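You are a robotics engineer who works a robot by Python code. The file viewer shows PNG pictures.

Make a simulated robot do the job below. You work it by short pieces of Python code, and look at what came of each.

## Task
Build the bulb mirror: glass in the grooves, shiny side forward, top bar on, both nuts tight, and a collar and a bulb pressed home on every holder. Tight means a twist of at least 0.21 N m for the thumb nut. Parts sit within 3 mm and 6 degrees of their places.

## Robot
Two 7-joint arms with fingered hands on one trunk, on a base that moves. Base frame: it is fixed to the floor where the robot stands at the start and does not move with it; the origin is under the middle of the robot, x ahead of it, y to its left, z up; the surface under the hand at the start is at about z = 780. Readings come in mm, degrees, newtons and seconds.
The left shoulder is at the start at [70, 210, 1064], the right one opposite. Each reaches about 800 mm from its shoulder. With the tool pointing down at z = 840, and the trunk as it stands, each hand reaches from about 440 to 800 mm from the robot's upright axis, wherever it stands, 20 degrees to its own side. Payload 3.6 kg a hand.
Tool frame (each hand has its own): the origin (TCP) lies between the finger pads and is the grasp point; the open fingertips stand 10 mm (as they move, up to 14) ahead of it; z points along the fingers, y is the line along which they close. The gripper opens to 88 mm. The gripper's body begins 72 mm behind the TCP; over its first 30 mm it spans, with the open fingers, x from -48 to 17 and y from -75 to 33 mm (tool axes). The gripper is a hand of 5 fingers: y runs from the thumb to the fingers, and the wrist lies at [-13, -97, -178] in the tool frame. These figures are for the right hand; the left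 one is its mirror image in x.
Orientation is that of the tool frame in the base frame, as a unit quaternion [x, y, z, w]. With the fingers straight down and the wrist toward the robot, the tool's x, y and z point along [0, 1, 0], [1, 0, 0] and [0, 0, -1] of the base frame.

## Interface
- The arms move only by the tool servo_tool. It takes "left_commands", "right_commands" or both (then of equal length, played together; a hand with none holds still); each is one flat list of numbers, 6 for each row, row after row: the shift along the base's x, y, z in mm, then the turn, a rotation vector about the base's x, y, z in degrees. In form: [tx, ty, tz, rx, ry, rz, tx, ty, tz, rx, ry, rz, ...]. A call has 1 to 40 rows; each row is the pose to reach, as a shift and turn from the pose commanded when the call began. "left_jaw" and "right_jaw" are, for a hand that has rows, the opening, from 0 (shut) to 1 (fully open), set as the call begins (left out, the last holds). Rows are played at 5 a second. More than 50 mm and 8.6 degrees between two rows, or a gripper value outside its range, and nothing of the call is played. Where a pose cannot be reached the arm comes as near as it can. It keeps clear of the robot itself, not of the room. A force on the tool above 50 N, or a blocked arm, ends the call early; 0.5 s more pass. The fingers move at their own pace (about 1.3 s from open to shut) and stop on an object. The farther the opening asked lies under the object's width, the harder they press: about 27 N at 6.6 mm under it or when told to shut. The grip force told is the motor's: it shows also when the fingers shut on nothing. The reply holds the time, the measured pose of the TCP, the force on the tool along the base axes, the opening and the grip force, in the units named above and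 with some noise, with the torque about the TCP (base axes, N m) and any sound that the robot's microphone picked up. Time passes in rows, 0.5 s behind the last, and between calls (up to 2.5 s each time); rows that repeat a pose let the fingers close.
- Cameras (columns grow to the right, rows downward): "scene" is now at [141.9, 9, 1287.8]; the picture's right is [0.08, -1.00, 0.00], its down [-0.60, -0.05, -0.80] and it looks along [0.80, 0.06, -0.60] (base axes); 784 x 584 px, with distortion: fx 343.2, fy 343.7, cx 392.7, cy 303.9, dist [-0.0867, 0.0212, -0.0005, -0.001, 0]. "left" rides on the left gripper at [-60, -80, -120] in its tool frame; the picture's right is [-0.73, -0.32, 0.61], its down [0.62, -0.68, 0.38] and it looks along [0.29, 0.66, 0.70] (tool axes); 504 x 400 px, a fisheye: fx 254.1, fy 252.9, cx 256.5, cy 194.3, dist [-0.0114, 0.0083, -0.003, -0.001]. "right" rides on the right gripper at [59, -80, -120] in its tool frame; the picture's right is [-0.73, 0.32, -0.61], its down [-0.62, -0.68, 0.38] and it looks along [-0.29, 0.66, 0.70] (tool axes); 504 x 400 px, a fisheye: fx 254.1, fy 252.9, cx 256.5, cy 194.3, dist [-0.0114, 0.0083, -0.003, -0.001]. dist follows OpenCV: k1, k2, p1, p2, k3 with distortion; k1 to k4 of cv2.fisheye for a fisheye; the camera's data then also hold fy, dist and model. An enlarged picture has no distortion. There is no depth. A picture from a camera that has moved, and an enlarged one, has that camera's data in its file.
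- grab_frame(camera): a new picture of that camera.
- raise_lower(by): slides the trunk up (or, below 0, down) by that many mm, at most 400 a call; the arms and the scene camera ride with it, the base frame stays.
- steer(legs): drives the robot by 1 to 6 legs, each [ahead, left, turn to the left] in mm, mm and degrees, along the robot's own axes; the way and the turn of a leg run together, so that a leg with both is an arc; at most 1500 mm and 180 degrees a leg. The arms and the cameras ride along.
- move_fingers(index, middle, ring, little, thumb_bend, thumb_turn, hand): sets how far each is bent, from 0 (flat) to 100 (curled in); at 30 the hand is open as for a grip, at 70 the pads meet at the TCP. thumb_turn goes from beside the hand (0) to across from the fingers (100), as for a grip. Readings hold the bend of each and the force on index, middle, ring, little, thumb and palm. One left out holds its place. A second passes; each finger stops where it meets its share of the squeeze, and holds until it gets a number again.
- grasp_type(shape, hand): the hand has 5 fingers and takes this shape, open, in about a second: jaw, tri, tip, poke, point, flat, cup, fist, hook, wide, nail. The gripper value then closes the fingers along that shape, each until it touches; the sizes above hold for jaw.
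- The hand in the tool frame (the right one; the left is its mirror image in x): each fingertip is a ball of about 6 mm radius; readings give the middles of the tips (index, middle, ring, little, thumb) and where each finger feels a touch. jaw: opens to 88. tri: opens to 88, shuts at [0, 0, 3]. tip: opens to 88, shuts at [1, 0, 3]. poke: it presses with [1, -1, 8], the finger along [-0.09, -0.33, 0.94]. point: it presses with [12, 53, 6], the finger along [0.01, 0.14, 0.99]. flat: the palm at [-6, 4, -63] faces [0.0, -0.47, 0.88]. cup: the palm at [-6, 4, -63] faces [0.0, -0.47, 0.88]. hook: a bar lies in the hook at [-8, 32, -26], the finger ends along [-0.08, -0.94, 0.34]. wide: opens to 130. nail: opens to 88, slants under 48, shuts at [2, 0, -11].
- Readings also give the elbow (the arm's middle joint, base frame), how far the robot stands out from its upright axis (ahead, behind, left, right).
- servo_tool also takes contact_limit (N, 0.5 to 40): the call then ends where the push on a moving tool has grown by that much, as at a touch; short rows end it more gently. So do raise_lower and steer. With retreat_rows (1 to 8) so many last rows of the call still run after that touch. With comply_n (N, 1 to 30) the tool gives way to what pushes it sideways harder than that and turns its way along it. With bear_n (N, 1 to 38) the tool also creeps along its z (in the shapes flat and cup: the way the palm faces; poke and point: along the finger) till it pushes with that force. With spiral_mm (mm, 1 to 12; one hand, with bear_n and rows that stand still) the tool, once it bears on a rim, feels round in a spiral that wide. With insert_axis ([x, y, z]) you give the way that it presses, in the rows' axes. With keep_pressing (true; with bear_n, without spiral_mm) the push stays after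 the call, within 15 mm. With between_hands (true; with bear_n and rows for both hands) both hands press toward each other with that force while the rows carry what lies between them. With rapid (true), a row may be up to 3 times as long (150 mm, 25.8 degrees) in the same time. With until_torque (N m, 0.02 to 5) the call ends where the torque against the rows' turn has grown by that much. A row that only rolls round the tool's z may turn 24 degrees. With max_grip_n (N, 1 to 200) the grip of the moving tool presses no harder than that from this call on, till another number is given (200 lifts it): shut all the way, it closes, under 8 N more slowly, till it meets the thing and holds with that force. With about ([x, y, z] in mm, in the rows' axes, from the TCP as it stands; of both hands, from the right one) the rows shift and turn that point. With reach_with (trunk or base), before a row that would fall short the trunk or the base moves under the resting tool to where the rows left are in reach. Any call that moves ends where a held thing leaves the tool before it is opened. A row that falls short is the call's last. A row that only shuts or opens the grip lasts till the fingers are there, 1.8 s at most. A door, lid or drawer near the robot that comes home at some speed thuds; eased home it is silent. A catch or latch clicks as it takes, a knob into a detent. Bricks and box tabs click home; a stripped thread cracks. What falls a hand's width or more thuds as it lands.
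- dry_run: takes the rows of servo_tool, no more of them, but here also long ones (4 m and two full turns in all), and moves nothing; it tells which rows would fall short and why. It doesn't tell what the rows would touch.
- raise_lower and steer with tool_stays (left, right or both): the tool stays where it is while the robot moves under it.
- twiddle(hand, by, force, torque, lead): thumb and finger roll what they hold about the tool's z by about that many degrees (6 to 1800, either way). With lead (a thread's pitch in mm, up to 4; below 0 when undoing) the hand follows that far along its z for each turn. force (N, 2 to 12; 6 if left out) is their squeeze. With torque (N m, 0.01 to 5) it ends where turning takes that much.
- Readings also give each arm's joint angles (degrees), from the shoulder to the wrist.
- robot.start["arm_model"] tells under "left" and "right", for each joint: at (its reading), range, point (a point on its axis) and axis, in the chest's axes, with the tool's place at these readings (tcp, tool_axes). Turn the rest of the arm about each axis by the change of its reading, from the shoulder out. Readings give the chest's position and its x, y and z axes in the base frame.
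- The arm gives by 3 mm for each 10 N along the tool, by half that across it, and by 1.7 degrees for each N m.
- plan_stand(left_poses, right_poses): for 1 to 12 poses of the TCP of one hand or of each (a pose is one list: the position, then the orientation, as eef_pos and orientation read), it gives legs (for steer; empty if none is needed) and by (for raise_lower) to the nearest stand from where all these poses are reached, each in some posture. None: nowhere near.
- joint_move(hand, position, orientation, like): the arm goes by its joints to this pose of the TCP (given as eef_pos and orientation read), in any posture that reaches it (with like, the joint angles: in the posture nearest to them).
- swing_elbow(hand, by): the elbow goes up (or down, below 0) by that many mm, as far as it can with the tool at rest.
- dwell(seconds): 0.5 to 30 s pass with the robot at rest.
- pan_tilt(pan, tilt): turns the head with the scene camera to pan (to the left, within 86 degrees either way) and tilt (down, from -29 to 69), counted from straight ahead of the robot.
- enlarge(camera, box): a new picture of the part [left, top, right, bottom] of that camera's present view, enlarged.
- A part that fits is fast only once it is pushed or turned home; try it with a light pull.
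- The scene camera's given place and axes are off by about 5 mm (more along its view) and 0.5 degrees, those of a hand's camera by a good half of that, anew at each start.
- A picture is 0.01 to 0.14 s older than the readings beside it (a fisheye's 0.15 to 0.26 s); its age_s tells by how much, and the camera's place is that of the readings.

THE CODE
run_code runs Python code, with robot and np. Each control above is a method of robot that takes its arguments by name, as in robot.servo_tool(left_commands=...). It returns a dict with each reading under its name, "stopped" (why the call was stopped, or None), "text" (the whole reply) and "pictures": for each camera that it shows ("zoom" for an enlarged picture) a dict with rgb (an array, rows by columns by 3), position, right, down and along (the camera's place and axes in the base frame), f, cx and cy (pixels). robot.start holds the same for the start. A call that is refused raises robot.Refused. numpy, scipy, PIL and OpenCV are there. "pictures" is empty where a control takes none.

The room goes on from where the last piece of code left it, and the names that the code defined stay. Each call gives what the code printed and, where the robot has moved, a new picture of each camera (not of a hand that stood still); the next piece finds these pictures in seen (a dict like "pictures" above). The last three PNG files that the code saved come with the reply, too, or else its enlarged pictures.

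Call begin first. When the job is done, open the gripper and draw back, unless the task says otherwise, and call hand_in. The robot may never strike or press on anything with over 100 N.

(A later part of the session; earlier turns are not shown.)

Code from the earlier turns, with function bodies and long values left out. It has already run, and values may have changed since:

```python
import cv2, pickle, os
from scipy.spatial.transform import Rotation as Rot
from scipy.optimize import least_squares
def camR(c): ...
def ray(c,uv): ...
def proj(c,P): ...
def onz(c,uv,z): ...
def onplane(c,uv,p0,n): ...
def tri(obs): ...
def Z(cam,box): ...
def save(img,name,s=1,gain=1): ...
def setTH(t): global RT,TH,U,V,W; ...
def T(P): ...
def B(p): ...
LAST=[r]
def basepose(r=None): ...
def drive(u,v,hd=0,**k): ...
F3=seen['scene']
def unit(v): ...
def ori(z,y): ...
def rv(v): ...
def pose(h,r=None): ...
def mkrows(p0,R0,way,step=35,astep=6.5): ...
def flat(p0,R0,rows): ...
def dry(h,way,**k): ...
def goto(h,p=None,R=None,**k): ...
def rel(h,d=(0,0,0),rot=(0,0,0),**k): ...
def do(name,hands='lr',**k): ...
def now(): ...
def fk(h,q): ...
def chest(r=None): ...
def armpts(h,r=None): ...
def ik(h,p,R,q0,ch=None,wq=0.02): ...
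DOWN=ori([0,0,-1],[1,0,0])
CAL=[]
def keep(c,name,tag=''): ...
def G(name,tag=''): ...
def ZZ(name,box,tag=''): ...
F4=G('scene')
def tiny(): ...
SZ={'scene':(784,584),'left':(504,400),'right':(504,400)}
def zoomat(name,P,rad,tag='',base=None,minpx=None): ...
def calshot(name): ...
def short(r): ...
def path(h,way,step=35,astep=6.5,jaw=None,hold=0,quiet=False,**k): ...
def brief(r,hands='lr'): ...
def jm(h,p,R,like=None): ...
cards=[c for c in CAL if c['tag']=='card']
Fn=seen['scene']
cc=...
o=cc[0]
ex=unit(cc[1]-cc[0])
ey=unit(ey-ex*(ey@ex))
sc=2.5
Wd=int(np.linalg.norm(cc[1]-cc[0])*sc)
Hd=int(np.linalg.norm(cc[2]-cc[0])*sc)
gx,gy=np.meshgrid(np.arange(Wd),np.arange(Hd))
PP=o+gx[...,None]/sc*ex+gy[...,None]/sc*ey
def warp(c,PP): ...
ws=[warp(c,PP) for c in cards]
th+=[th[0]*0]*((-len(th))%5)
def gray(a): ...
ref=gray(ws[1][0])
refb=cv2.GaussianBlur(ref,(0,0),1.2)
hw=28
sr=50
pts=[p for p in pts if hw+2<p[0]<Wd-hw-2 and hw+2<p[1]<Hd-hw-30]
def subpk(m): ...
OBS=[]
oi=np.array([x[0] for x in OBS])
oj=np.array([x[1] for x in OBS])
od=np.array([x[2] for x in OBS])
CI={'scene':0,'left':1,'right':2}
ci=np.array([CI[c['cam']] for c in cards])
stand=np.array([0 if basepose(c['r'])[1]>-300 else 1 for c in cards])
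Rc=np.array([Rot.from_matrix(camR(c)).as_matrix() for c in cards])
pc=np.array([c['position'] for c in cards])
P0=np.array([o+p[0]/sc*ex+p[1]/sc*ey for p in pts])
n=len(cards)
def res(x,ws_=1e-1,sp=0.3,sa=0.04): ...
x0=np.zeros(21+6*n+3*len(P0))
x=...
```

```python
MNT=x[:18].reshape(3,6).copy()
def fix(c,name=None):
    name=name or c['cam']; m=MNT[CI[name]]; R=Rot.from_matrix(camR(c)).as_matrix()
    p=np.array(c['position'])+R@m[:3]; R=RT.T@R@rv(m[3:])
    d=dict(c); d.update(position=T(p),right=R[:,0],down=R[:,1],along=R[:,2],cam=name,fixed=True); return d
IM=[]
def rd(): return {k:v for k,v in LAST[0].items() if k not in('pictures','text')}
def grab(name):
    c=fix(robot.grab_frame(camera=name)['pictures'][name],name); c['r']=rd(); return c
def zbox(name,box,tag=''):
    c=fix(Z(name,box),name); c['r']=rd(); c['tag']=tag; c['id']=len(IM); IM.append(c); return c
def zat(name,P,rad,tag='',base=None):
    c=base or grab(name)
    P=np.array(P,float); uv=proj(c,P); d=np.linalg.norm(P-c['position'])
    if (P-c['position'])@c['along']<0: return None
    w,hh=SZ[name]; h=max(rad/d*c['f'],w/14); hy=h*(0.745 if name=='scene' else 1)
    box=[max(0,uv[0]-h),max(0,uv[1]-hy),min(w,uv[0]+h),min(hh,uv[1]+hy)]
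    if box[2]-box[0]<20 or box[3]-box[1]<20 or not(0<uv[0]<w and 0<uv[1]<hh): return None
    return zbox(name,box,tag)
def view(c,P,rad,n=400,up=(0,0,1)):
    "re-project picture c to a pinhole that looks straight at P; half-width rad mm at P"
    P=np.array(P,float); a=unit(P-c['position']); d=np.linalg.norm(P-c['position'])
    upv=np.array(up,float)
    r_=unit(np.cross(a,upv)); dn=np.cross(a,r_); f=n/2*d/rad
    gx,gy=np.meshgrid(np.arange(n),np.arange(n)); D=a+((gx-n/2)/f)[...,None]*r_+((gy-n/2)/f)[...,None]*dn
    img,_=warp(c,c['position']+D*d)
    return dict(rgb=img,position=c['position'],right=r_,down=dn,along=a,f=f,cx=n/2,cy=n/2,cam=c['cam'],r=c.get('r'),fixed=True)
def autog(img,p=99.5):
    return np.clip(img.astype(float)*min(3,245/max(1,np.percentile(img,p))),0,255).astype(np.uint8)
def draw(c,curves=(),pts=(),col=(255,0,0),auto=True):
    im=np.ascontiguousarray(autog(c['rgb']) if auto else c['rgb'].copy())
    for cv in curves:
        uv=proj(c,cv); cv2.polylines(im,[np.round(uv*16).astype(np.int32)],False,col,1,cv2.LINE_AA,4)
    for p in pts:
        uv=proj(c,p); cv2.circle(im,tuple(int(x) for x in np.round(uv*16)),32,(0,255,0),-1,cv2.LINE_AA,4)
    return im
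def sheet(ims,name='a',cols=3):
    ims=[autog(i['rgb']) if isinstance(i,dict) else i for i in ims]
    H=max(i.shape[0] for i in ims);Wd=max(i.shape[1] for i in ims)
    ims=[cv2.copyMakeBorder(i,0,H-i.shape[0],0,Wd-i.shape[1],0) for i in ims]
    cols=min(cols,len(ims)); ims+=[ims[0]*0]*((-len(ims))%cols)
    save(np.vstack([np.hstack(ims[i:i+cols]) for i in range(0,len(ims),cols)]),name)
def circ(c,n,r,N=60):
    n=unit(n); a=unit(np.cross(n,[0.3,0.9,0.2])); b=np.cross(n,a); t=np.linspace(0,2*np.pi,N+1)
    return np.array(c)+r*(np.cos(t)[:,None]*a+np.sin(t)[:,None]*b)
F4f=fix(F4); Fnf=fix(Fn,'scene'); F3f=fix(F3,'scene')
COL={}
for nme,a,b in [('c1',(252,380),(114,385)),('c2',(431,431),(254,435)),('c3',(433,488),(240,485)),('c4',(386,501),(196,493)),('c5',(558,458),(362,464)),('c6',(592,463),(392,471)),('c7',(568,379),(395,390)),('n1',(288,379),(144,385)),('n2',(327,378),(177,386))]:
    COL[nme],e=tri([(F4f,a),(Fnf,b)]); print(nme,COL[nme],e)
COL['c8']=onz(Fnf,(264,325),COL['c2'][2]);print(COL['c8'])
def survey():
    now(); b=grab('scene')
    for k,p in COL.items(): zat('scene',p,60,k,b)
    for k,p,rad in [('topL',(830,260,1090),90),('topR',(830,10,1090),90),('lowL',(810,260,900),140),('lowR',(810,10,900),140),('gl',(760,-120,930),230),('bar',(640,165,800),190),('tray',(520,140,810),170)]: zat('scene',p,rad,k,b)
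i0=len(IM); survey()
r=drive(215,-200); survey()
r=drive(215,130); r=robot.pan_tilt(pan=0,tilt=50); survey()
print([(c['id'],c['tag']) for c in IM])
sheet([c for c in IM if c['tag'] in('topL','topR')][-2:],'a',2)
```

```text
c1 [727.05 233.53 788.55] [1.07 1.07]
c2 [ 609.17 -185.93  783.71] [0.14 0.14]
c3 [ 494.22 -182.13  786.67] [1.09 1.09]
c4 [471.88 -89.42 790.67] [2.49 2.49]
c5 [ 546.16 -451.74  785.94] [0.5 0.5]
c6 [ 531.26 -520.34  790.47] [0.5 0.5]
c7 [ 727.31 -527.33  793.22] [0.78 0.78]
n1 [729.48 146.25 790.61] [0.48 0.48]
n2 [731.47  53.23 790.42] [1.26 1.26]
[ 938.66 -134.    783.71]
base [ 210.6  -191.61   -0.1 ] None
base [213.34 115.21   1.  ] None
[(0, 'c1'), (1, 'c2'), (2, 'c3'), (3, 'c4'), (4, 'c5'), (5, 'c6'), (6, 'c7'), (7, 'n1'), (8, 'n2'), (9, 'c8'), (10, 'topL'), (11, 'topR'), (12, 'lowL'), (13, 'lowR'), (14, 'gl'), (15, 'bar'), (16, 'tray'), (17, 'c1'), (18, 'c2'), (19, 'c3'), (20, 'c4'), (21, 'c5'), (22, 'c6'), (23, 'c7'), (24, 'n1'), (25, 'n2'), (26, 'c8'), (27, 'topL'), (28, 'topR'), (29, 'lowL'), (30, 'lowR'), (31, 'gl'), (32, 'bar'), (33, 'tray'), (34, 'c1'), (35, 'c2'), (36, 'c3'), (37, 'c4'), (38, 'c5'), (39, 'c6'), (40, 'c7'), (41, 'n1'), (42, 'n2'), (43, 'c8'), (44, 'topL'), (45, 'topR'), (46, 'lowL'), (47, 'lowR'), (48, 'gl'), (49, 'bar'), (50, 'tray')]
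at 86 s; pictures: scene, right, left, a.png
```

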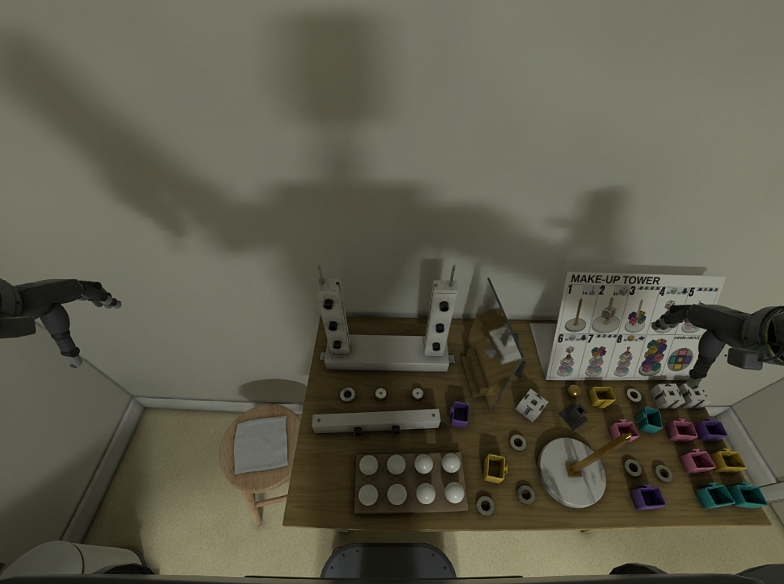

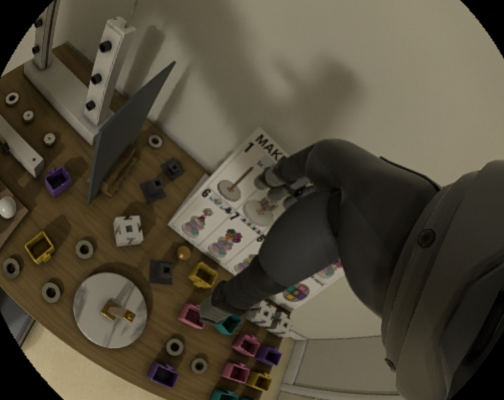

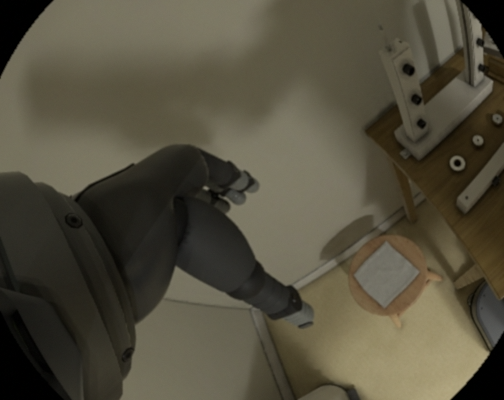

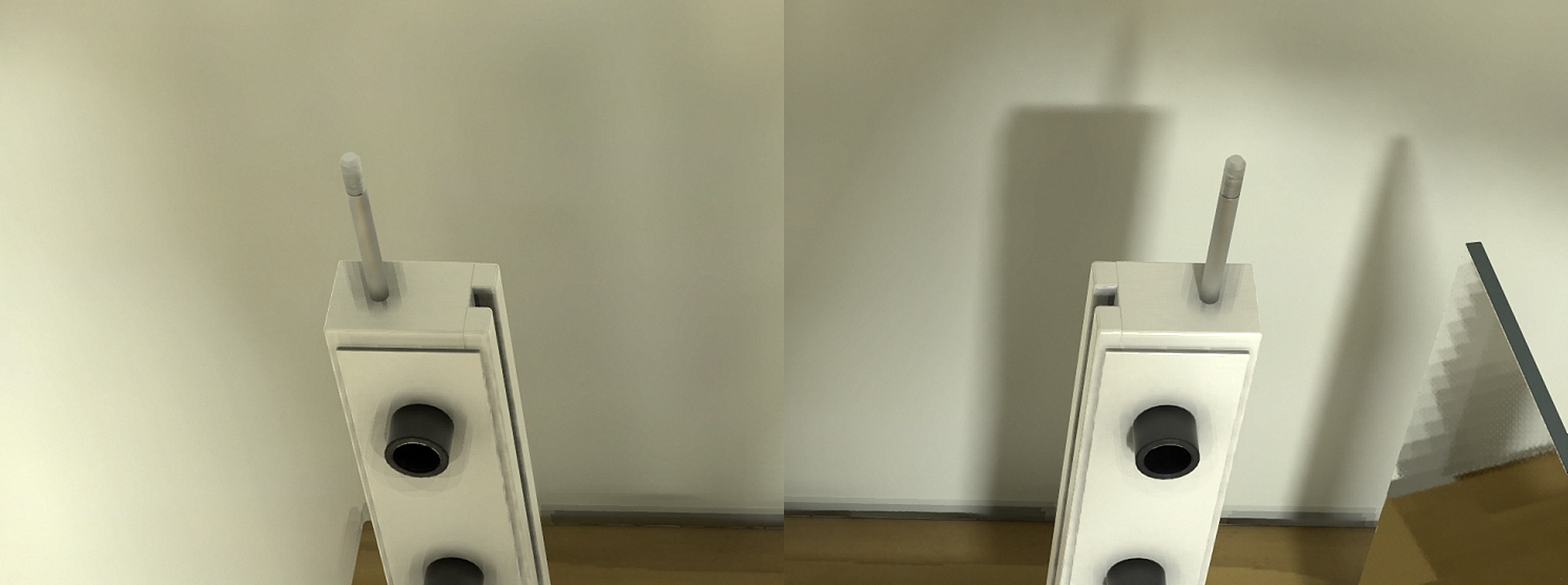

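```python
VL=[view(IM[i],(835,260,1090),60,480) for i in (44,27,10)]
VR=[view(IM[i],(835,12,1090),60,480) for i in (45,28,11)]
sheet(VL+VR,'a',3)
```

```text
at 86 s; pictures: a.png
```

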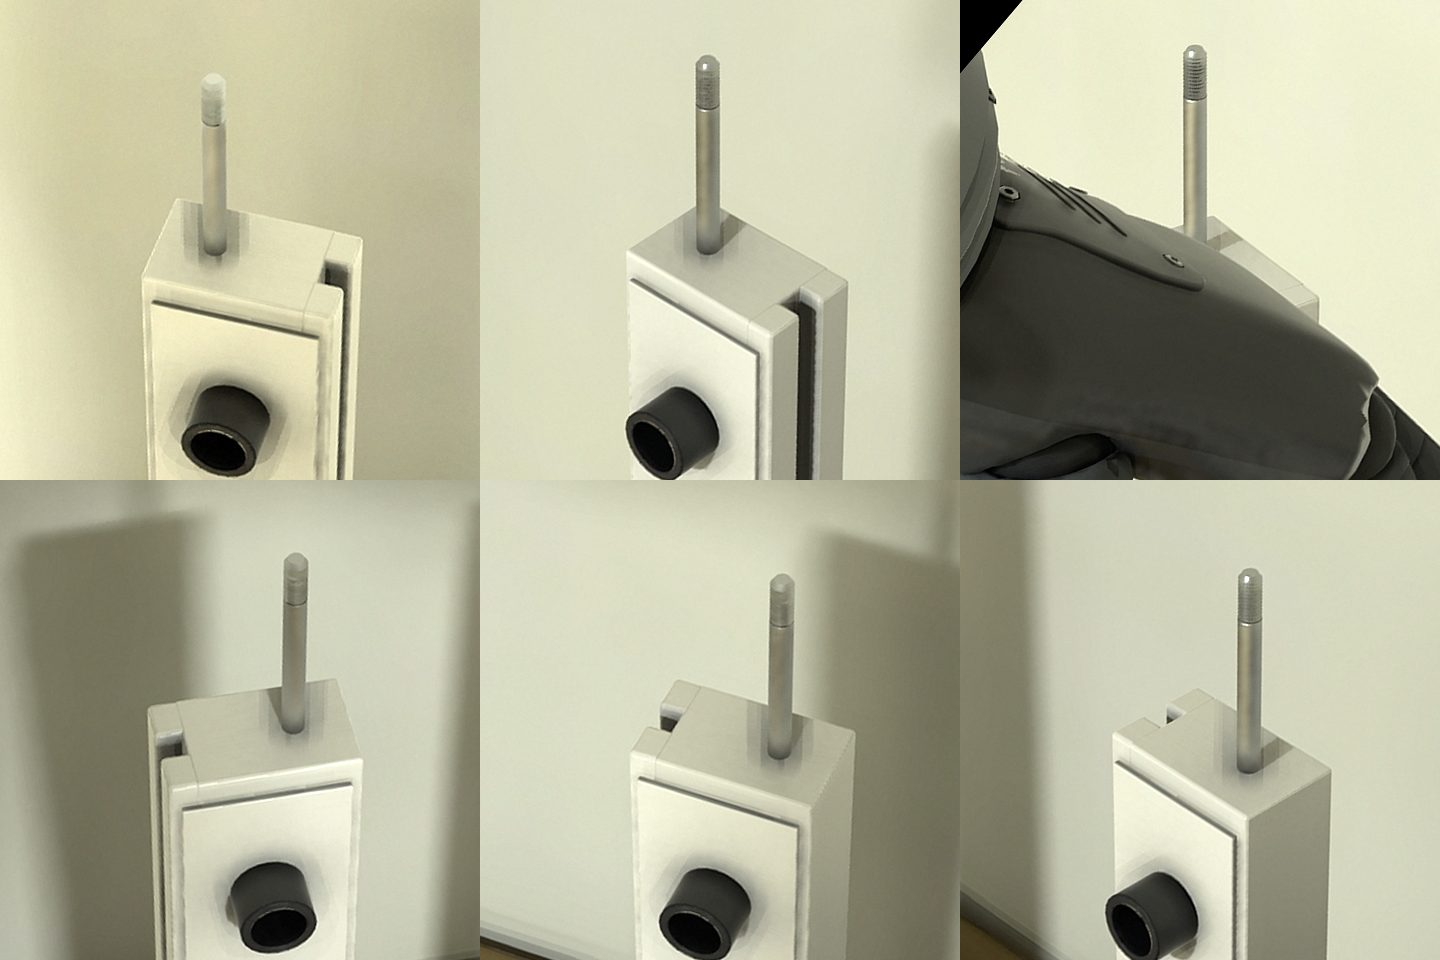

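```python
def trs(views,pts,n=480,cols=3,name='',off=0):
    ob=[(v,(p[0]%n,p[1]%n)) for v,p in zip(views,pts) if p is not None]
    P,e=tri(ob); print(name,P,e); return P
tipL=trs(VL,[(213,84),(708,66),(1194,56)],name='tipL'); thL=trs(VL,[(213,125),(708,108),(1195,100)],name='thrL')
bL=trs(VL,[(215,248),(709,247)],name='baseL')
for nme,p in [('of',[(142,277),(626,253)]),('ib',[(362,238),(847,282)]),('if',[(329,320),(770,335)])]: trs(VL,p,name=nme)
tipR=trs(VR,[(296,564),(782,585),(1250,580)],name='tipR'); bR=trs(VR,[(293,727),(779,753),(1249,766)],name='baseR')
for nme,p in [('ib',[(148,706),(677,680),(1196,688)]),('ob',[(335,680),(854,730),(1331,770)]),('of',[(362,758),(810,803),(1249,818)]),('if',[(171,788),(631,753),(1113,734)])]: trs(VR,p,name=nme)
def samp(c,uv,ch=None):
    g=c.setdefault('_g',cv2.GaussianBlur(gray(c['rgb']),(0,0),0.8)) if ch is None else ch
    return cv2.remap(g,uv[...,0].astype(np.float32),uv[...,1].astype(np.float32),cv2.INTER_LINEAR,borderValue=np.nan)
def ortho(c,P,ex,ey,rad,sc=6,grid=10,gain=True):
    "plane through P; picture's right = ex, down = ey"
    P=np.array(P,float);ex=np.array(ex,float);ey=np.array(ey,float)
    rx,ry=(rad,rad) if np.isscalar(rad) else rad
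    gx,gy=np.meshgrid(np.arange(int(2*rx*sc))/sc-rx,np.arange(int(2*ry*sc))/sc-ry)
    im,_=warp(c,P+gx[...,None]*ex+gy[...,None]*ey); im=np.ascontiguousarray(autog(im) if gain else im)
    if grid:
        for a in np.arange(-(rx//grid)*grid,rx+.1,grid):
            for b in np.arange(-(ry//grid)*grid,ry+.1,grid):
                cv2.drawMarker(im,(int(round((a+rx)*sc)),int(round((b+ry)*sc))),(255,0,0) if (a or b) else (0,200,0),cv2.MARKER_CROSS,5 if (a or b) else 11,1)
    return im
def plan(c,P,rad,sc=6,grid=10): return ortho(c,P,(0,-1,0),(-1,0,0),rad,sc,grid)
zt=(bL[2]+bR[2])/2
sheet([plan(IM[44],(840,260,zt),32,7),plan(IM[45],(840,10,zt),32,7),plan(IM[27],(840,260,zt),32,7),plan(IM[28],(840,10,zt),32,7)],'a',2)
```

```text
tipL [ 838.58  267.74 1137.46] [0.18 0.3  0.35]
thrL [ 838.46  267.68 1124.87] [0.45 0.34 0.22]
baseL [ 839.14  267.81 1081.04] [0.19 0.19]
of [ 824.52  282.66 1080.02] [0.24 0.24]
ib [ 852.66  232.91 1081.16] [0.14 0.14]
if [ 824.67  233.79 1079.82] [0.33 0.33]
tipR [ 838.16   -2.47 1137.6 ] [0.12 0.23 0.24]
baseR [ 838.11   -2.51 1081.48] [0.24 0.34 0.36]
ib [ 852.88   32.07 1080.87] [0.3  0.38 0.28]
ob [ 852.98  -16.85 1080.88] [0.33 0.49 0.19]
of [ 824.3   -16.88 1081.25] [0.25 0.58 0.35]
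if [ 823.69   31.74 1081.04] [0.23 0.22 0.27]
at 86 s; pictures: a.png
```

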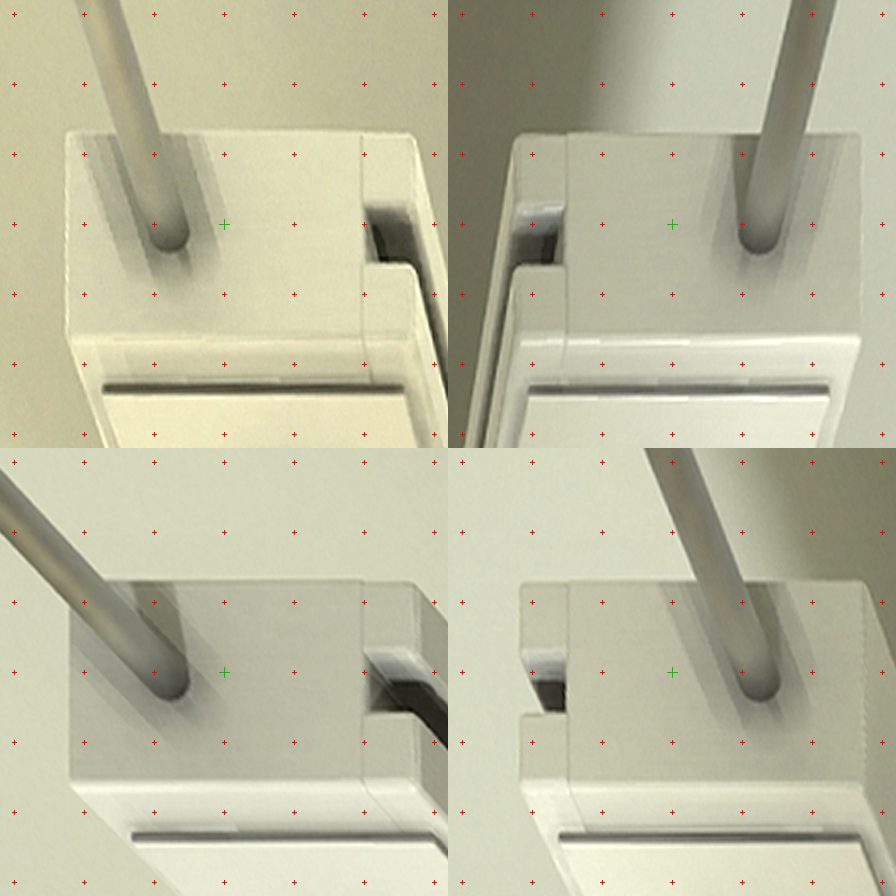

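```python
VG=[view(IM[i],(765,-125,925),190,520) for i in (48,31,14)]
sheet(VG,'a',3)
VB=[view(IM[i],(655,145,800),175,520) for i in (49,32,15)]
sheet(VB,'b',3)
```

```text
at 86 s; pictures: a.png, b.png
```

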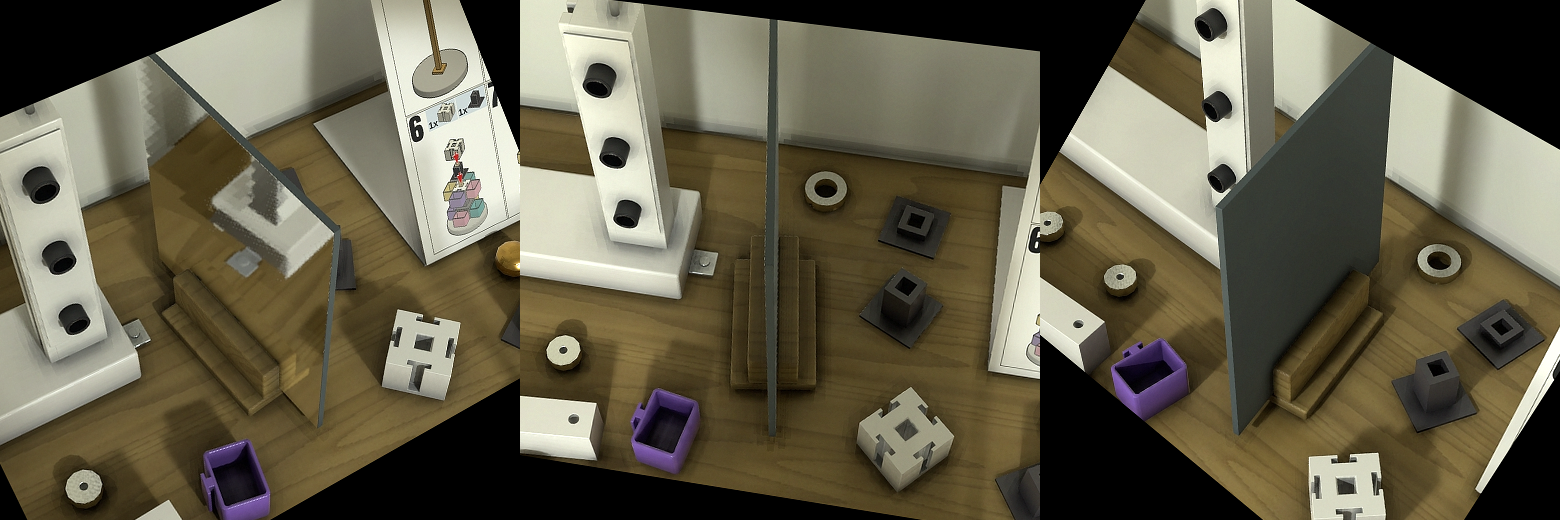

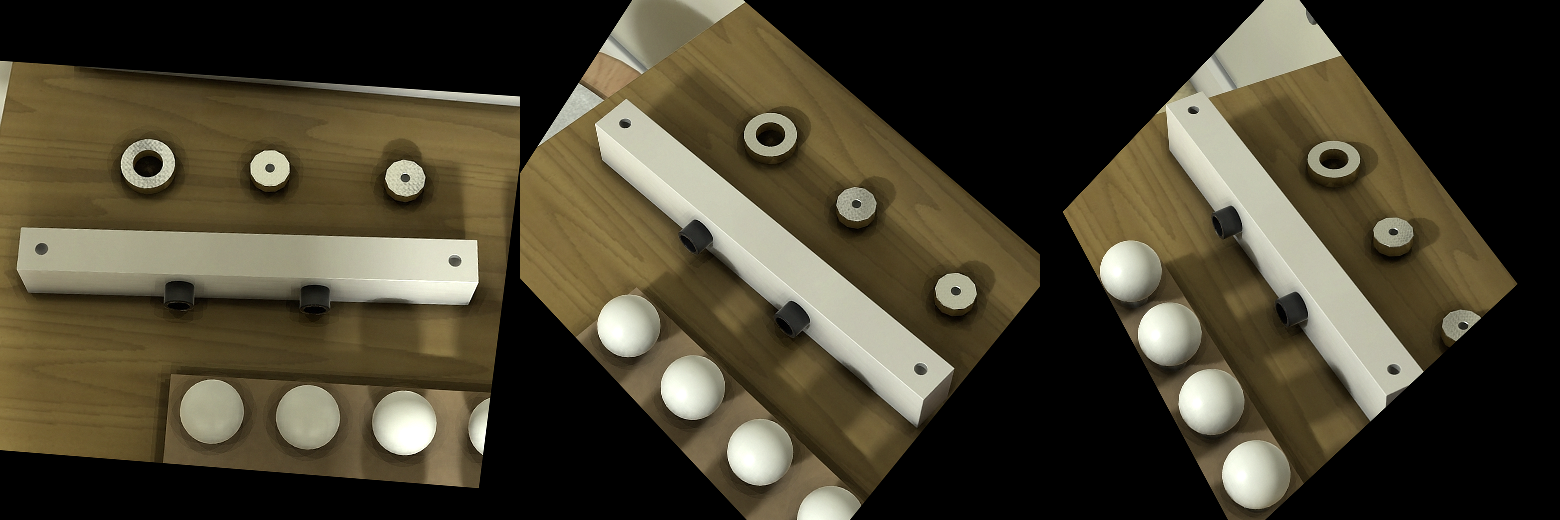

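```python
gNT=trs(VG,[(336,231),None,(1223,207)],520,name='near top'); gNB=trs(VG,[(320,425),(773,434),(1237,433)],520,name='near bot')
hL=trs(VB,[(41,248),(625,123),(1193,110)],520,name='bar holeL'); hR=trs(VB,[(455,261),(920,369),(1393,369)],520,name='bar holeR')
def edgeobs(c,curve,cen,rng=2.0,pol=0,mask=None,thr=2.0,cam_ch=None):
    "search along the image normals of the projected curve; pol=+1: brighter outward"
    uv=proj(c,curve); t=np.gradient(uv,axis=0); nn=np.c_[t[:,1],-t[:,0]]; nn/=np.linalg.norm(nn,axis=1,keepdims=True)
    s=np.sign(np.sum(nn*(uv-proj(c,cen)),axis=1)); nn*=s[:,None]
    pxmm=np.linalg.norm(proj(c,np.array(cen)+c['right'])-proj(c,cen))
    k=np.arange(-rng*pxmm,rng*pxmm+.01,0.5)
    g=samp(c,uv[:,None]+k[None,:,None]*nn[:,None],cam_ch); d=np.gradient(np.log(g+12),axis=1)*100
    d=np.nan_to_num(d); sc_=np.abs(d) if pol==0 else d*pol
    sc_=sc_*(1-0.3*(k/k[-1])**2)
    i=np.clip(sc_.argmax(1),1,len(k)-2); ar=np.arange(len(i)); a,b,cc_=sc_[ar,i-1],sc_[ar,i],sc_[ar,i+1]
    off=k[i]+0.5*np.clip((a-cc_)/(2*(a-2*b+cc_)-1e-9),-1,1)
    ok=(b>thr)&(i>1)&(i<len(k)-2)
    if mask is not None: ok&=mask
    return uv+off[:,None]*nn,nn,ok,pxmm
def fitcirc(cs,cen,nrm,rads,pols,free='c',rngs=(3,1.5,0.8),maskf=None,thr=2.0,N=72,basis=None):
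    cen=np.array(cen,float); nrm=unit(nrm); rads=np.array(rads,float); basis=np.eye(3) if basis is None else np.array(basis,float)
    nb=len(basis)
    for rng in rngs:
        ob=[]
        for c in cs:
            for j,(r_,pl) in enumerate(zip(rads,pols)):
                cv=circ(cen,nrm,r_,N); mk=maskf(c,cv,j,cen) if maskf else None
                ob.append((c,j)+edgeobs(c,cv,cen,rng,pl,mk,thr))
        a=unit(np.cross(nrm,[0.3,0.9,0.2])); b=np.cross(nrm,a)
        def un(x): return cen+x[:nb]@basis, (unit(nrm+x[nb]*a*.02+x[nb+1]*b*.02) if 'n' in free else nrm), rads+(x[nb+2:] if 'r' in free else 0)
        def f(x):
            c_,n_,r_=un(x); o=[x*1e-2]
            for c,j,q,nn,ok,s in ob: o.append((np.sum((proj(c,circ(c_,n_,r_[j],N))-q)*nn,1)/s)[ok])
            return np.concatenate(o)
        s=least_squares(f,np.zeros(nb+2+len(rads)),loss='cauchy',f_scale=max(0.2,rng/5)); cen,nrm,rads=un(s.x)
    e=s.fun[nb+2+len(rads):]
    return cen,nrm,rads,(round(float(np.median(np.abs(e))),2) if len(e) else None,int((np.abs(e)<.4).sum()),len(ob)*(N+1))
vs=[]
for k in ['c1','c2','c3','c4','c5','c6','c7','c8']:
    cs=[c for c in IM if c['tag']==k]
    if k=='c8': cs=cs[:2]
    p=COL[k].copy(); p[2]=789
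    cen,nr,rr,e=fitcirc(cs,p,(0,0,1),[18,10.5],[-1,1],'r',rngs=(5,3,1.5,.8)); print(k,cen,rr,e); COL[k]=cen
    v=view(cs[1],cen,30,260); vs.append(draw(v,[circ(cen,nr,x) for x in rr]))
for k in ['n1','n2']:
    cs=[c for c in IM if c['tag']==k]
    cen,nr,rr,e=fitcirc(cs,COL[k],(0,0,1),[14,3],[-1,1],'r',rngs=(2.5,1.5,.8)); print(k,cen,rr,e); COL[k]=cen
    v=view(cs[1],cen,30,260); vs.append(draw(v,[circ(cen,nr,x) for x in rr]))
sheet(vs,'a',5)
sheet([view(IM[i],(850,-115,1040),45,400) for i in (45,28,11)],'b',3)
VT=[view(IM[i],(850,-115,1040),45,400) for i in (45,28,11)]
```

```text
near top [ 685.33 -132.47 1050.34] [0.94 0.94]
near bot [ 683.65 -133.12  793.96] [0.53 0.59 0.11]
bar holeL [639.36 287.5  824.77] [0.3  0.19 0.33]
bar holeR [657.05  17.51 826.17] [0.13 0.13 0.1 ]
c1 [723.17 231.15 790.46] [19.12 10.37] (0.06, 438, 438)
c2 [ 605.09 -186.41  791.  ] [19.07 10.43] (0.07, 433, 438)
c3 [ 490.6  -182.56  790.76] [19.03 10.47] (0.07, 430, 438)
c4 [469.15 -89.55 790.93] [19.03 10.47] (0.07, 438, 438)
c5 [ 543.32 -450.79  791.09] [19.07 10.44] (0.07, 438, 438)
c6 [ 528.99 -521.57  791.21] [19.05 10.45] (0.1, 435, 438)
c7 [ 725.92 -528.57  791.47] [19.12 10.37] (0.06, 438, 438)
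c8 [ 929.69 -138.59  791.76] [19.09 10.35] (0.04, 292, 292)
n1 [726.37 145.45 794.32] [13.89  3.13] (0.09, 436, 438)
n2 [728.02  51.09 794.58] [13.89  3.13] (0.1, 437, 438)
at 86 s; pictures: a.png, b.png
```

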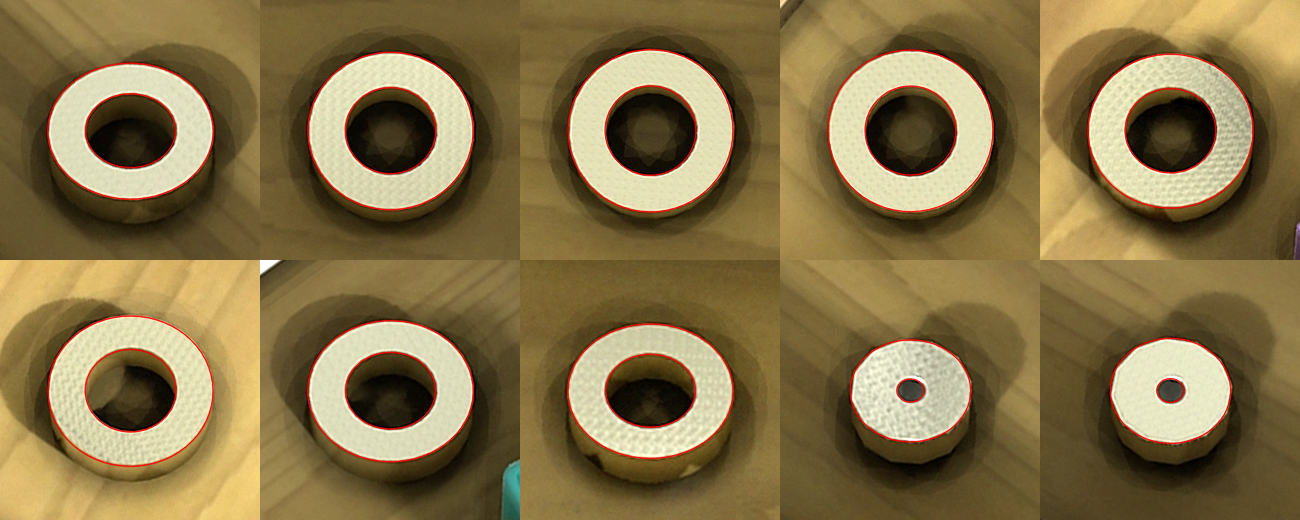

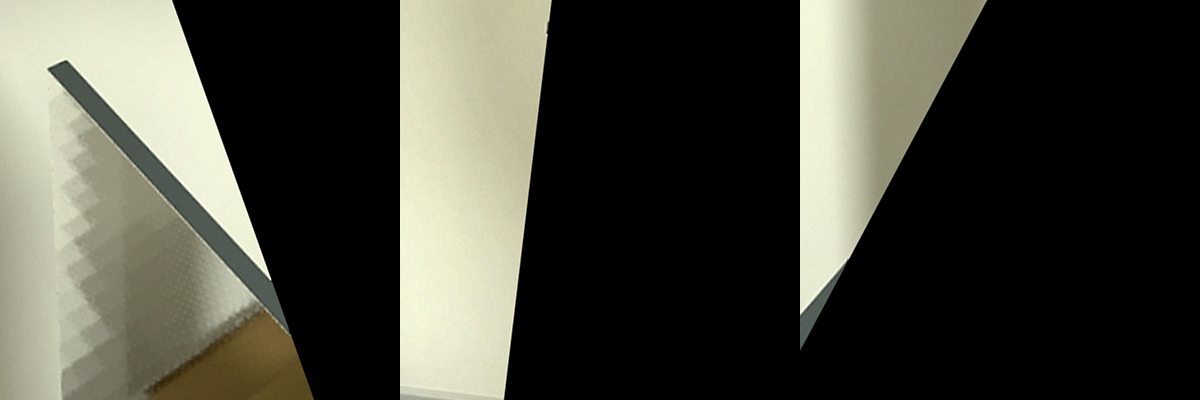

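```python
z4=fix([c for c in CAL if c['cam']=='scene' and c.get('model') is None][0])
gFT,e=tri([(VT[0],(57,65)),(z4,(276,34))]); print('far top',gFT,e)
print('near top',tri([(z4,(342,316)),(VG[0],(336,231)),(VG[2],(1223%520,207))]))
print('thick',np.linalg.norm(onz(VT[0],(48,69),1050)-onz(VT[0],(66,61),1050)))
HOL={};vs=[]
for side,v0 in [('L',257.5),('R',7.5)]:
    for i,z0 in enumerate([1039,961,883]):
        cs=[c for c in IM if c['tag']==(('top' if i==0 else 'low')+side)]
        if side=='L': cs=cs[1:]
        def mk(c,cv,j,cen):
            if j==1: return None
            d=cen-c['position']; d[0]=0
            return (cv-cen)@unit(d)<-2
        cen,nr,rr,e=fitcirc(cs,(808,v0,z0),(1,0,0),[10,7],[1,1],'r',rngs=(5,3,1.5,.8),maskf=lambda c,cv,j,cen: None if j==1 else ((cv-cen)@unit((cen-c['position'])*[0,1,1])>1))
        print(side,i,cen,rr,e); HOL[side+str(i)]=cen
        v=view(cs[-1],cen,26,260); vs.append(draw(v,[circ(cen,nr,x) for x in rr]))
sheet(vs,'a',6)
VY=[view(IM[i],(520,130,815),150,520) for i in (50,33,16)]
sheet(VY,'b',3)
```

```text
far top [ 892.03  -98.14 1051.99] [0.05 0.05]
near top (array([ 685.23, -131.94, 1049.81]), array([1.1 , 0.84, 1.33]))
thick 4.84927436655092
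L 0 [ 806.78  257.71 1040.09] [8.33 8.1 ] (0.12, 147, 292)
L 1 [807.77 258.21 958.82] [8.3  8.09] (0.11, 153, 292)
L 2 [809.27 258.79 876.33] [8.11 8.12] (0.12, 163, 292)
R 0 [ 805.74    7.38 1041.12] [8.39 8.19] (0.14, 224, 438)
R 1 [807.48   7.49 958.76] [8.28 8.26] (0.11, 229, 438)
R 2 [806.21   7.57 880.78] [8.32 8.12] (0.12, 238, 438)
at 86 s; pictures: a.png, b.png
```

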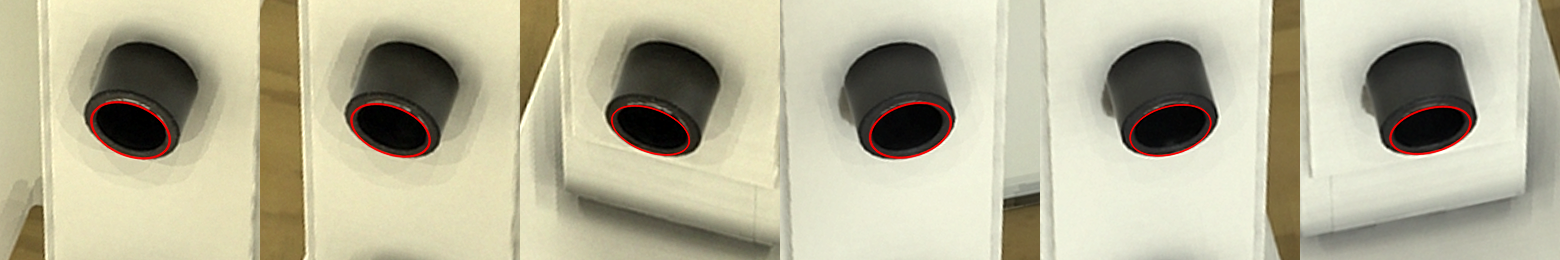

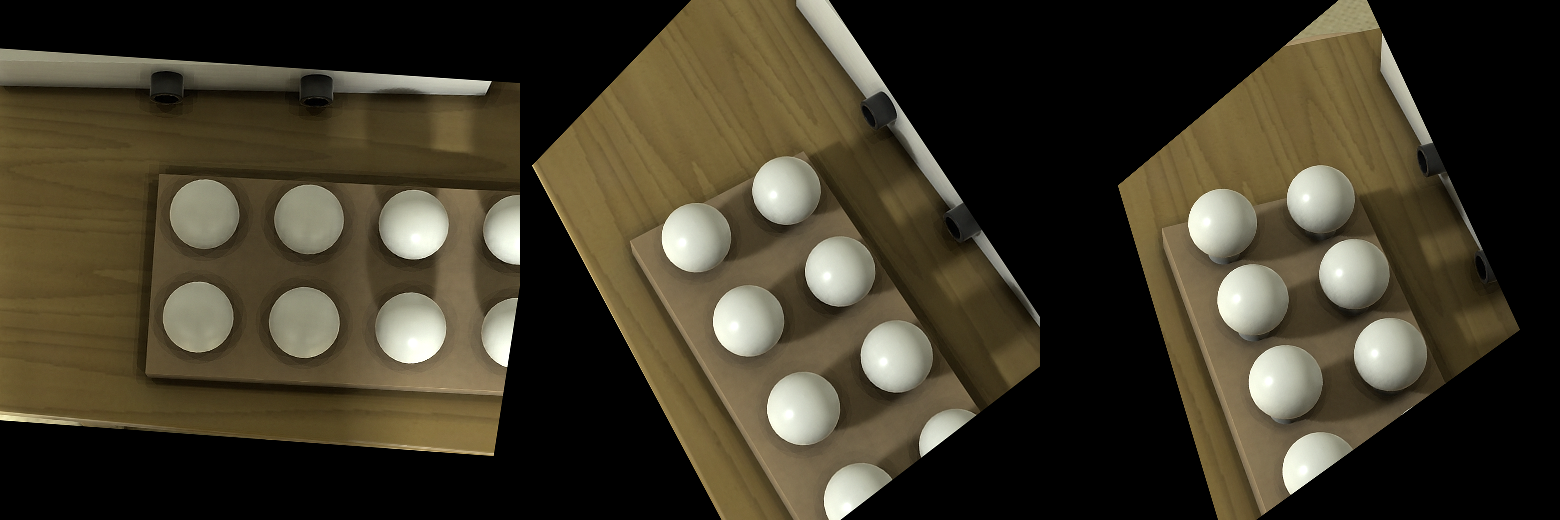

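```python
r=drive(220,-80)
gC=(gNT+gFT)/2; gd=unit((gFT-gNT)*[1,1,0]); gn=np.array([-gd[1],gd[0],0]); print(gC,gd,gn)
RG=ori([0,0,-1],-gn)
pG=gC+np.array([0,0,-26])-RG[:,0]*2
q,e,pts=ik('left',(700,100,1200),RG,np.array([20,50,0,100,60,-60,0.]));print(q,e,pts[3],pts[5])
q2,e,pts=ik('left',pG,RG,q);print(q2,e,pts[3],pts[5])
q2,e,pts=ik('left',(700,0,1320),ori([0,0,-1],[1,-1,0]),q2);print(q2,e,pts[3],pts[5])
q2,e,pts=ik('left',(838,132,1320),DOWN,q2);print(q2,e,pts[3],pts[5])
q2,e,pts=ik('left',(838,132,1050),DOWN,q2);print(q2,e,pts[3],pts[5])
r=goto('left',(600,300,1250),DOWN)
r=jm('left',(640,150,1230),RG,q)
print(dry('left',[(pG+[0,0,150],RG),(pG,RG),(pG+[0,0,300],RG),((690,-50,1325),RG),((690,132,1325),DOWN),((838,132,1325),DOWN),((838,132,1050),DOWN)],step=48,astep=8))
```

```text
base [224.68 -83.92   0.1 ] None
[ 788.68 -115.31 1051.17] [0.99 0.16 0.  ] [-0.16  0.99  0.  ]
[ 52.11  51.13 -42.73 103.86  94.33 -81.   -38.76] 0.027266164780479406 [ 464.92  352.71 1288.13] [ 696.43  197.71 1377.81]
[ 54.14   9.24 -59.9   58.32  75.23 -61.43 -48.05] 0.01600065784325364 [ 545.76  151.11 1230.44] [ 783.14  -17.89 1203.  ]
[ 80.54  43.11 -59.19 115.45  78.73 -81.    23.98] 0.021198719502519187 [ 528.04  317.62 1373.96] [ 640.35   77.41 1497.88]
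[ 90.06  44.53 -72.04  90.1   64.51 -81.    43.35] 0.008739915134789174 [ 525.9   321.5  1408.11] [ 741.06  144.55 1497.88]
[ 63.43  42.37 -80.94  83.84  41.87 -53.38  54.06] 0.009387919988270509 [ 509.97  311.92 1292.91] [ 741.08  144.54 1227.9 ]
t=89.9 stop=short
 l T=[ 605.3  310.2 1243.4] z=[0.004 -0.005 -1.000] y=[1.000 -0.004 0.004] F=[0.1 0.4 0.1] M=[0.01 0.01 0.01] gap=88.0 grip=0.1 ff=[0.0, 0.0, 0.1, 0.1, 0.1, 0.1] q=[-2, 147, -34, 133, 157, 2, -23]
 {'left hand out of reach, approached as far as the arm can': 'row 2 (row 2: joint 2, 5 at its end (1 is at the shoulder); short by 11.0 mm and 1.0 degrees)'}
t=92.4 stop=None
 l T=[ 640.3  149.4 1229.6] z=[0.000 0.002 -1.000] y=[0.163 -0.987 -0.002] F=[-0.3  0.8  0. ] M=[-0.01 -0.01  0.  ] gap=88.0 grip=0.1 ff=[0.1, 0.0, 0.0, 0.0, 0.0, 0.0] q=[62, 72, -56, 116, 110, -72, -41]
every row is in reach
left fingertips at the last pose, as now bent (base frame): [[805.0, 394.0, 1048.0], [801.0, 408.0, 1047.0], [797.0, 421.0, 1050.0], [791.0, 433.0, 1066.0], [709.0, 368.0, 1049.0]]
at 92 s; pictures: scene, right, left
```

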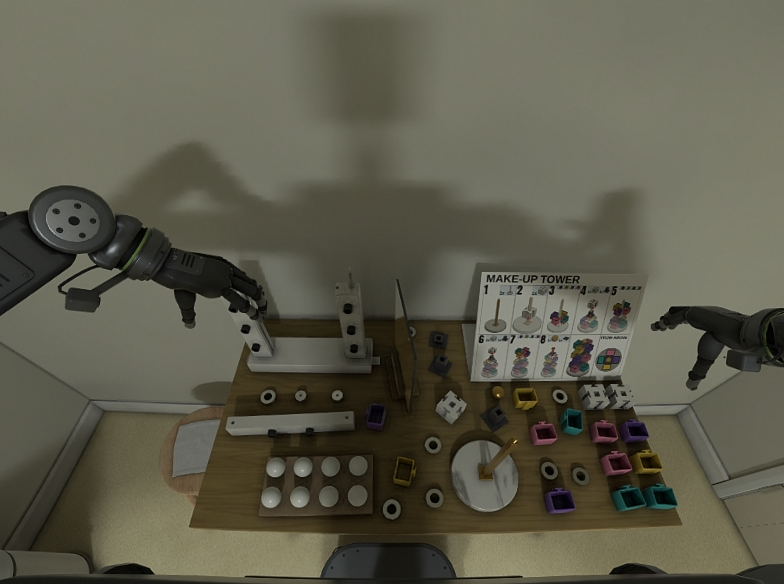

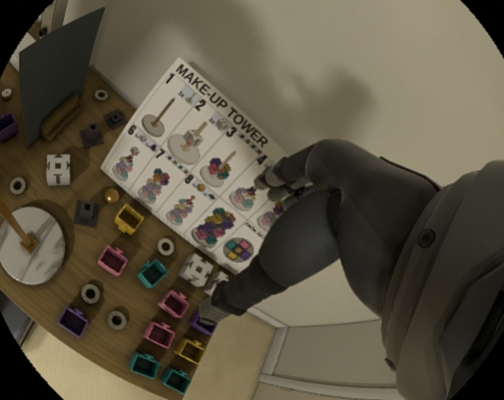

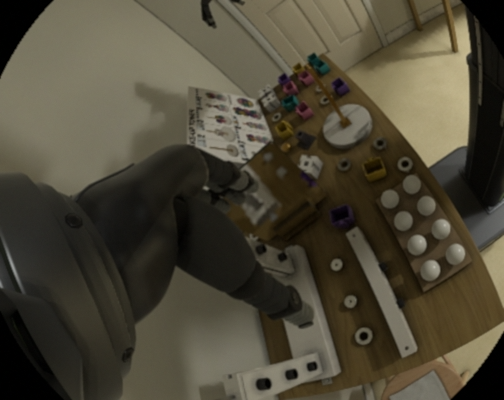

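```python
def jaw(h,g,n=1,quiet=True,**k):
    r=robot.servo_tool(**{h+'_commands':[0.0]*6*n,h+'_jaw':float(g)},**k); LAST[0]=r
    if not quiet or r['stopped']: brief(r,h[0])
    return r
r=goto('left',(620,-60,1230),RG)
vs=[]
for sh in ['jaw','tri','tip','nail']:
    LAST[0]=robot.grasp_type(shape=sh,hand='left')
    for g in [0.65,0.43,0.3,0.05]:
        r=jaw('left',g,3); print(sh,g,r['left_finger_gap'],r['left_fingertips'],r['left_bend'])
        if g in(0.43,0.05):
            c=zat('scene',pose('left')[0]+[0,20,50],130); vs.append(view(c,pose('left')[0]+[0,10,45],80,340))
LAST[0]=robot.grasp_type(shape='jaw',hand='left')
sheet(vs,'a',4)
```

```text
t=95.1 stop=None
 l T=[ 620.   -57.9 1231.1] z=[-0.002 0.000 -1.000] y=[0.168 -0.986 -0.000] F=[-0.2  0.2 -0.2] M=[-0.01 -0.03 -0.02] gap=88.0 grip=0.0 ff=[0.1, 0.0, 0.0, 0.0, 0.0, 0.0] q=[71, 41, -66, 123, 85, -70, -2]
jaw 0.65 56.2 [[-5.6, 33.2, 4.0], [9.1, 34.6, 3.3], [22.2, 33.8, 0.1], [35.6, 36.0, -10.6], [0.5, -35.0, 1.8]] [44.0, 44.0, 44.0, 45.0, 45.0, 99.0]
jaw 0.43 37.5 [[-5.2, 23.8, 3.0], [9.3, 25.4, 2.7], [23.2, 25.8, 0.5], [36.1, 26.9, -10.3], [0.0, -24.2, 2.0]] [53.0, 53.0, 52.0, 53.0, 52.0, 100.0]
jaw 0.3 26.0 [[-5.9, 18.7, 2.8], [9.1, 18.8, 3.7], [23.3, 19.2, -0.3], [35.9, 21.3, -10.6], [0.0, -20.9, 2.2]] [58.0, 58.0, 58.0, 58.0, 58.0, 100.0]
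jaw 0.05 4.9 [[-5.4, 7.2, 2.7], [8.8, 8.1, 3.1], [22.6, 8.8, -0.2], [37.3, 10.1, -10.0], [0.2, -8.0, 1.8]] [69.0, 69.0, 68.0, 68.0, 68.0, 100.0]
tri 0.65 57.3 [[-6.8, 35.2, 3.6], [6.7, 35.0, 3.4], [21.3, -6.6, -46.3], [29.7, -6.9, -52.5], [-0.4, -35.0, 2.7]] [44.0, 44.0, 95.0, 96.0, 44.0, 99.0]
tri 0.43 38.0 [[-6.8, 25.2, 3.6], [6.3, 24.0, 3.0], [21.3, -6.6, -46.3], [29.7, -6.9, -52.5], [-0.5, -25.1, 1.8]] [53.0, 53.0, 95.0, 96.0, 53.0, 100.0]
tri 0.3 24.4 [[-7.3, 18.7, 4.0], [7.6, 19.0, 2.3], [21.3, -6.5, -46.7], [30.9, -7.5, -52.0], [0.5, -18.1, 2.5]] [57.0, 58.0, 95.0, 96.0, 59.0, 100.0]
tri 0.05 5.9 [[-7.0, 8.1, 3.1], [6.9, 8.0, 2.3], [21.3, -5.6, -46.1], [30.1, -7.4, -52.0], [-0.1, -9.5, 1.9]] [68.0, 68.0, 95.0, 97.0, 67.0, 100.0]
tip 0.65 58.0 [[0.0, 34.8, 3.3], [6.0, -3.0, -40.3], [21.3, -5.6, -46.1], [30.7, -7.2, -51.8], [-0.1, -34.9, 2.8]] [43.0, 93.0, 95.0, 96.0, 44.0, 100.0]
tip 0.43 36.5 [[-0.1, 25.5, 4.4], [6.7, -3.1, -38.9], [21.3, -5.6, -46.1], [30.7, -7.2, -51.8], [-0.7, -25.9, 2.8]] [52.0, 93.0, 95.0, 96.0, 53.0, 100.0]
tip 0.3 23.1 [[0.0, 18.0, 4.1], [6.7, -3.1, -38.9], [21.3, -5.6, -46.1], [30.7, -7.2, -51.8], [0.3, -20.0, 3.3]] [58.0, 93.0, 95.0, 96.0, 59.0, 100.0]
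tip 0.05 2.2 [[-1.1, 7.9, 4.0], [6.8, -2.7, -40.0], [21.7, -6.1, -46.6], [30.7, -6.9, -53.6], [-0.2, -9.4, 3.0]] [66.0, 93.0, 96.0, 97.0, 69.0, 100.0]
nail 0.65 57.0 [[0.0, 34.6, -4.6], [6.8, -2.7, -40.0], [20.8, -6.2, -46.3], [30.1, -7.3, -52.3], [-0.1, -35.1, -6.4]] [48.0, 93.0, 95.0, 96.0, 38.0, 100.0]
nail 0.43 38.2 [[-1.1, 24.9, -11.1], [6.8, -2.7, -40.0], [20.1, -4.6, -46.1], [30.9, -7.1, -51.1], [-1.0, -25.6, -12.0]] [61.0, 93.0, 95.0, 96.0, 40.0, 100.0]
nail 0.3 26.8 [[-1.8, 19.1, -11.5], [6.8, -2.7, -40.0], [20.8, -6.5, -45.8], [30.3, -7.1, -52.1], [-1.4, -20.2, -12.3]] [69.0, 93.0, 95.0, 96.0, 50.0, 100.0]
nail 0.05 3.9 [[-2.6, 8.5, -10.0], [7.2, -3.3, -38.8], [21.1, -5.4, -47.5], [30.3, -7.1, -52.1], [-1.7, -8.6, -11.5]] [74.0, 93.0, 95.0, 97.0, 50.0, 100.0]
at 124 s; pictures: scene, left, a.png
```

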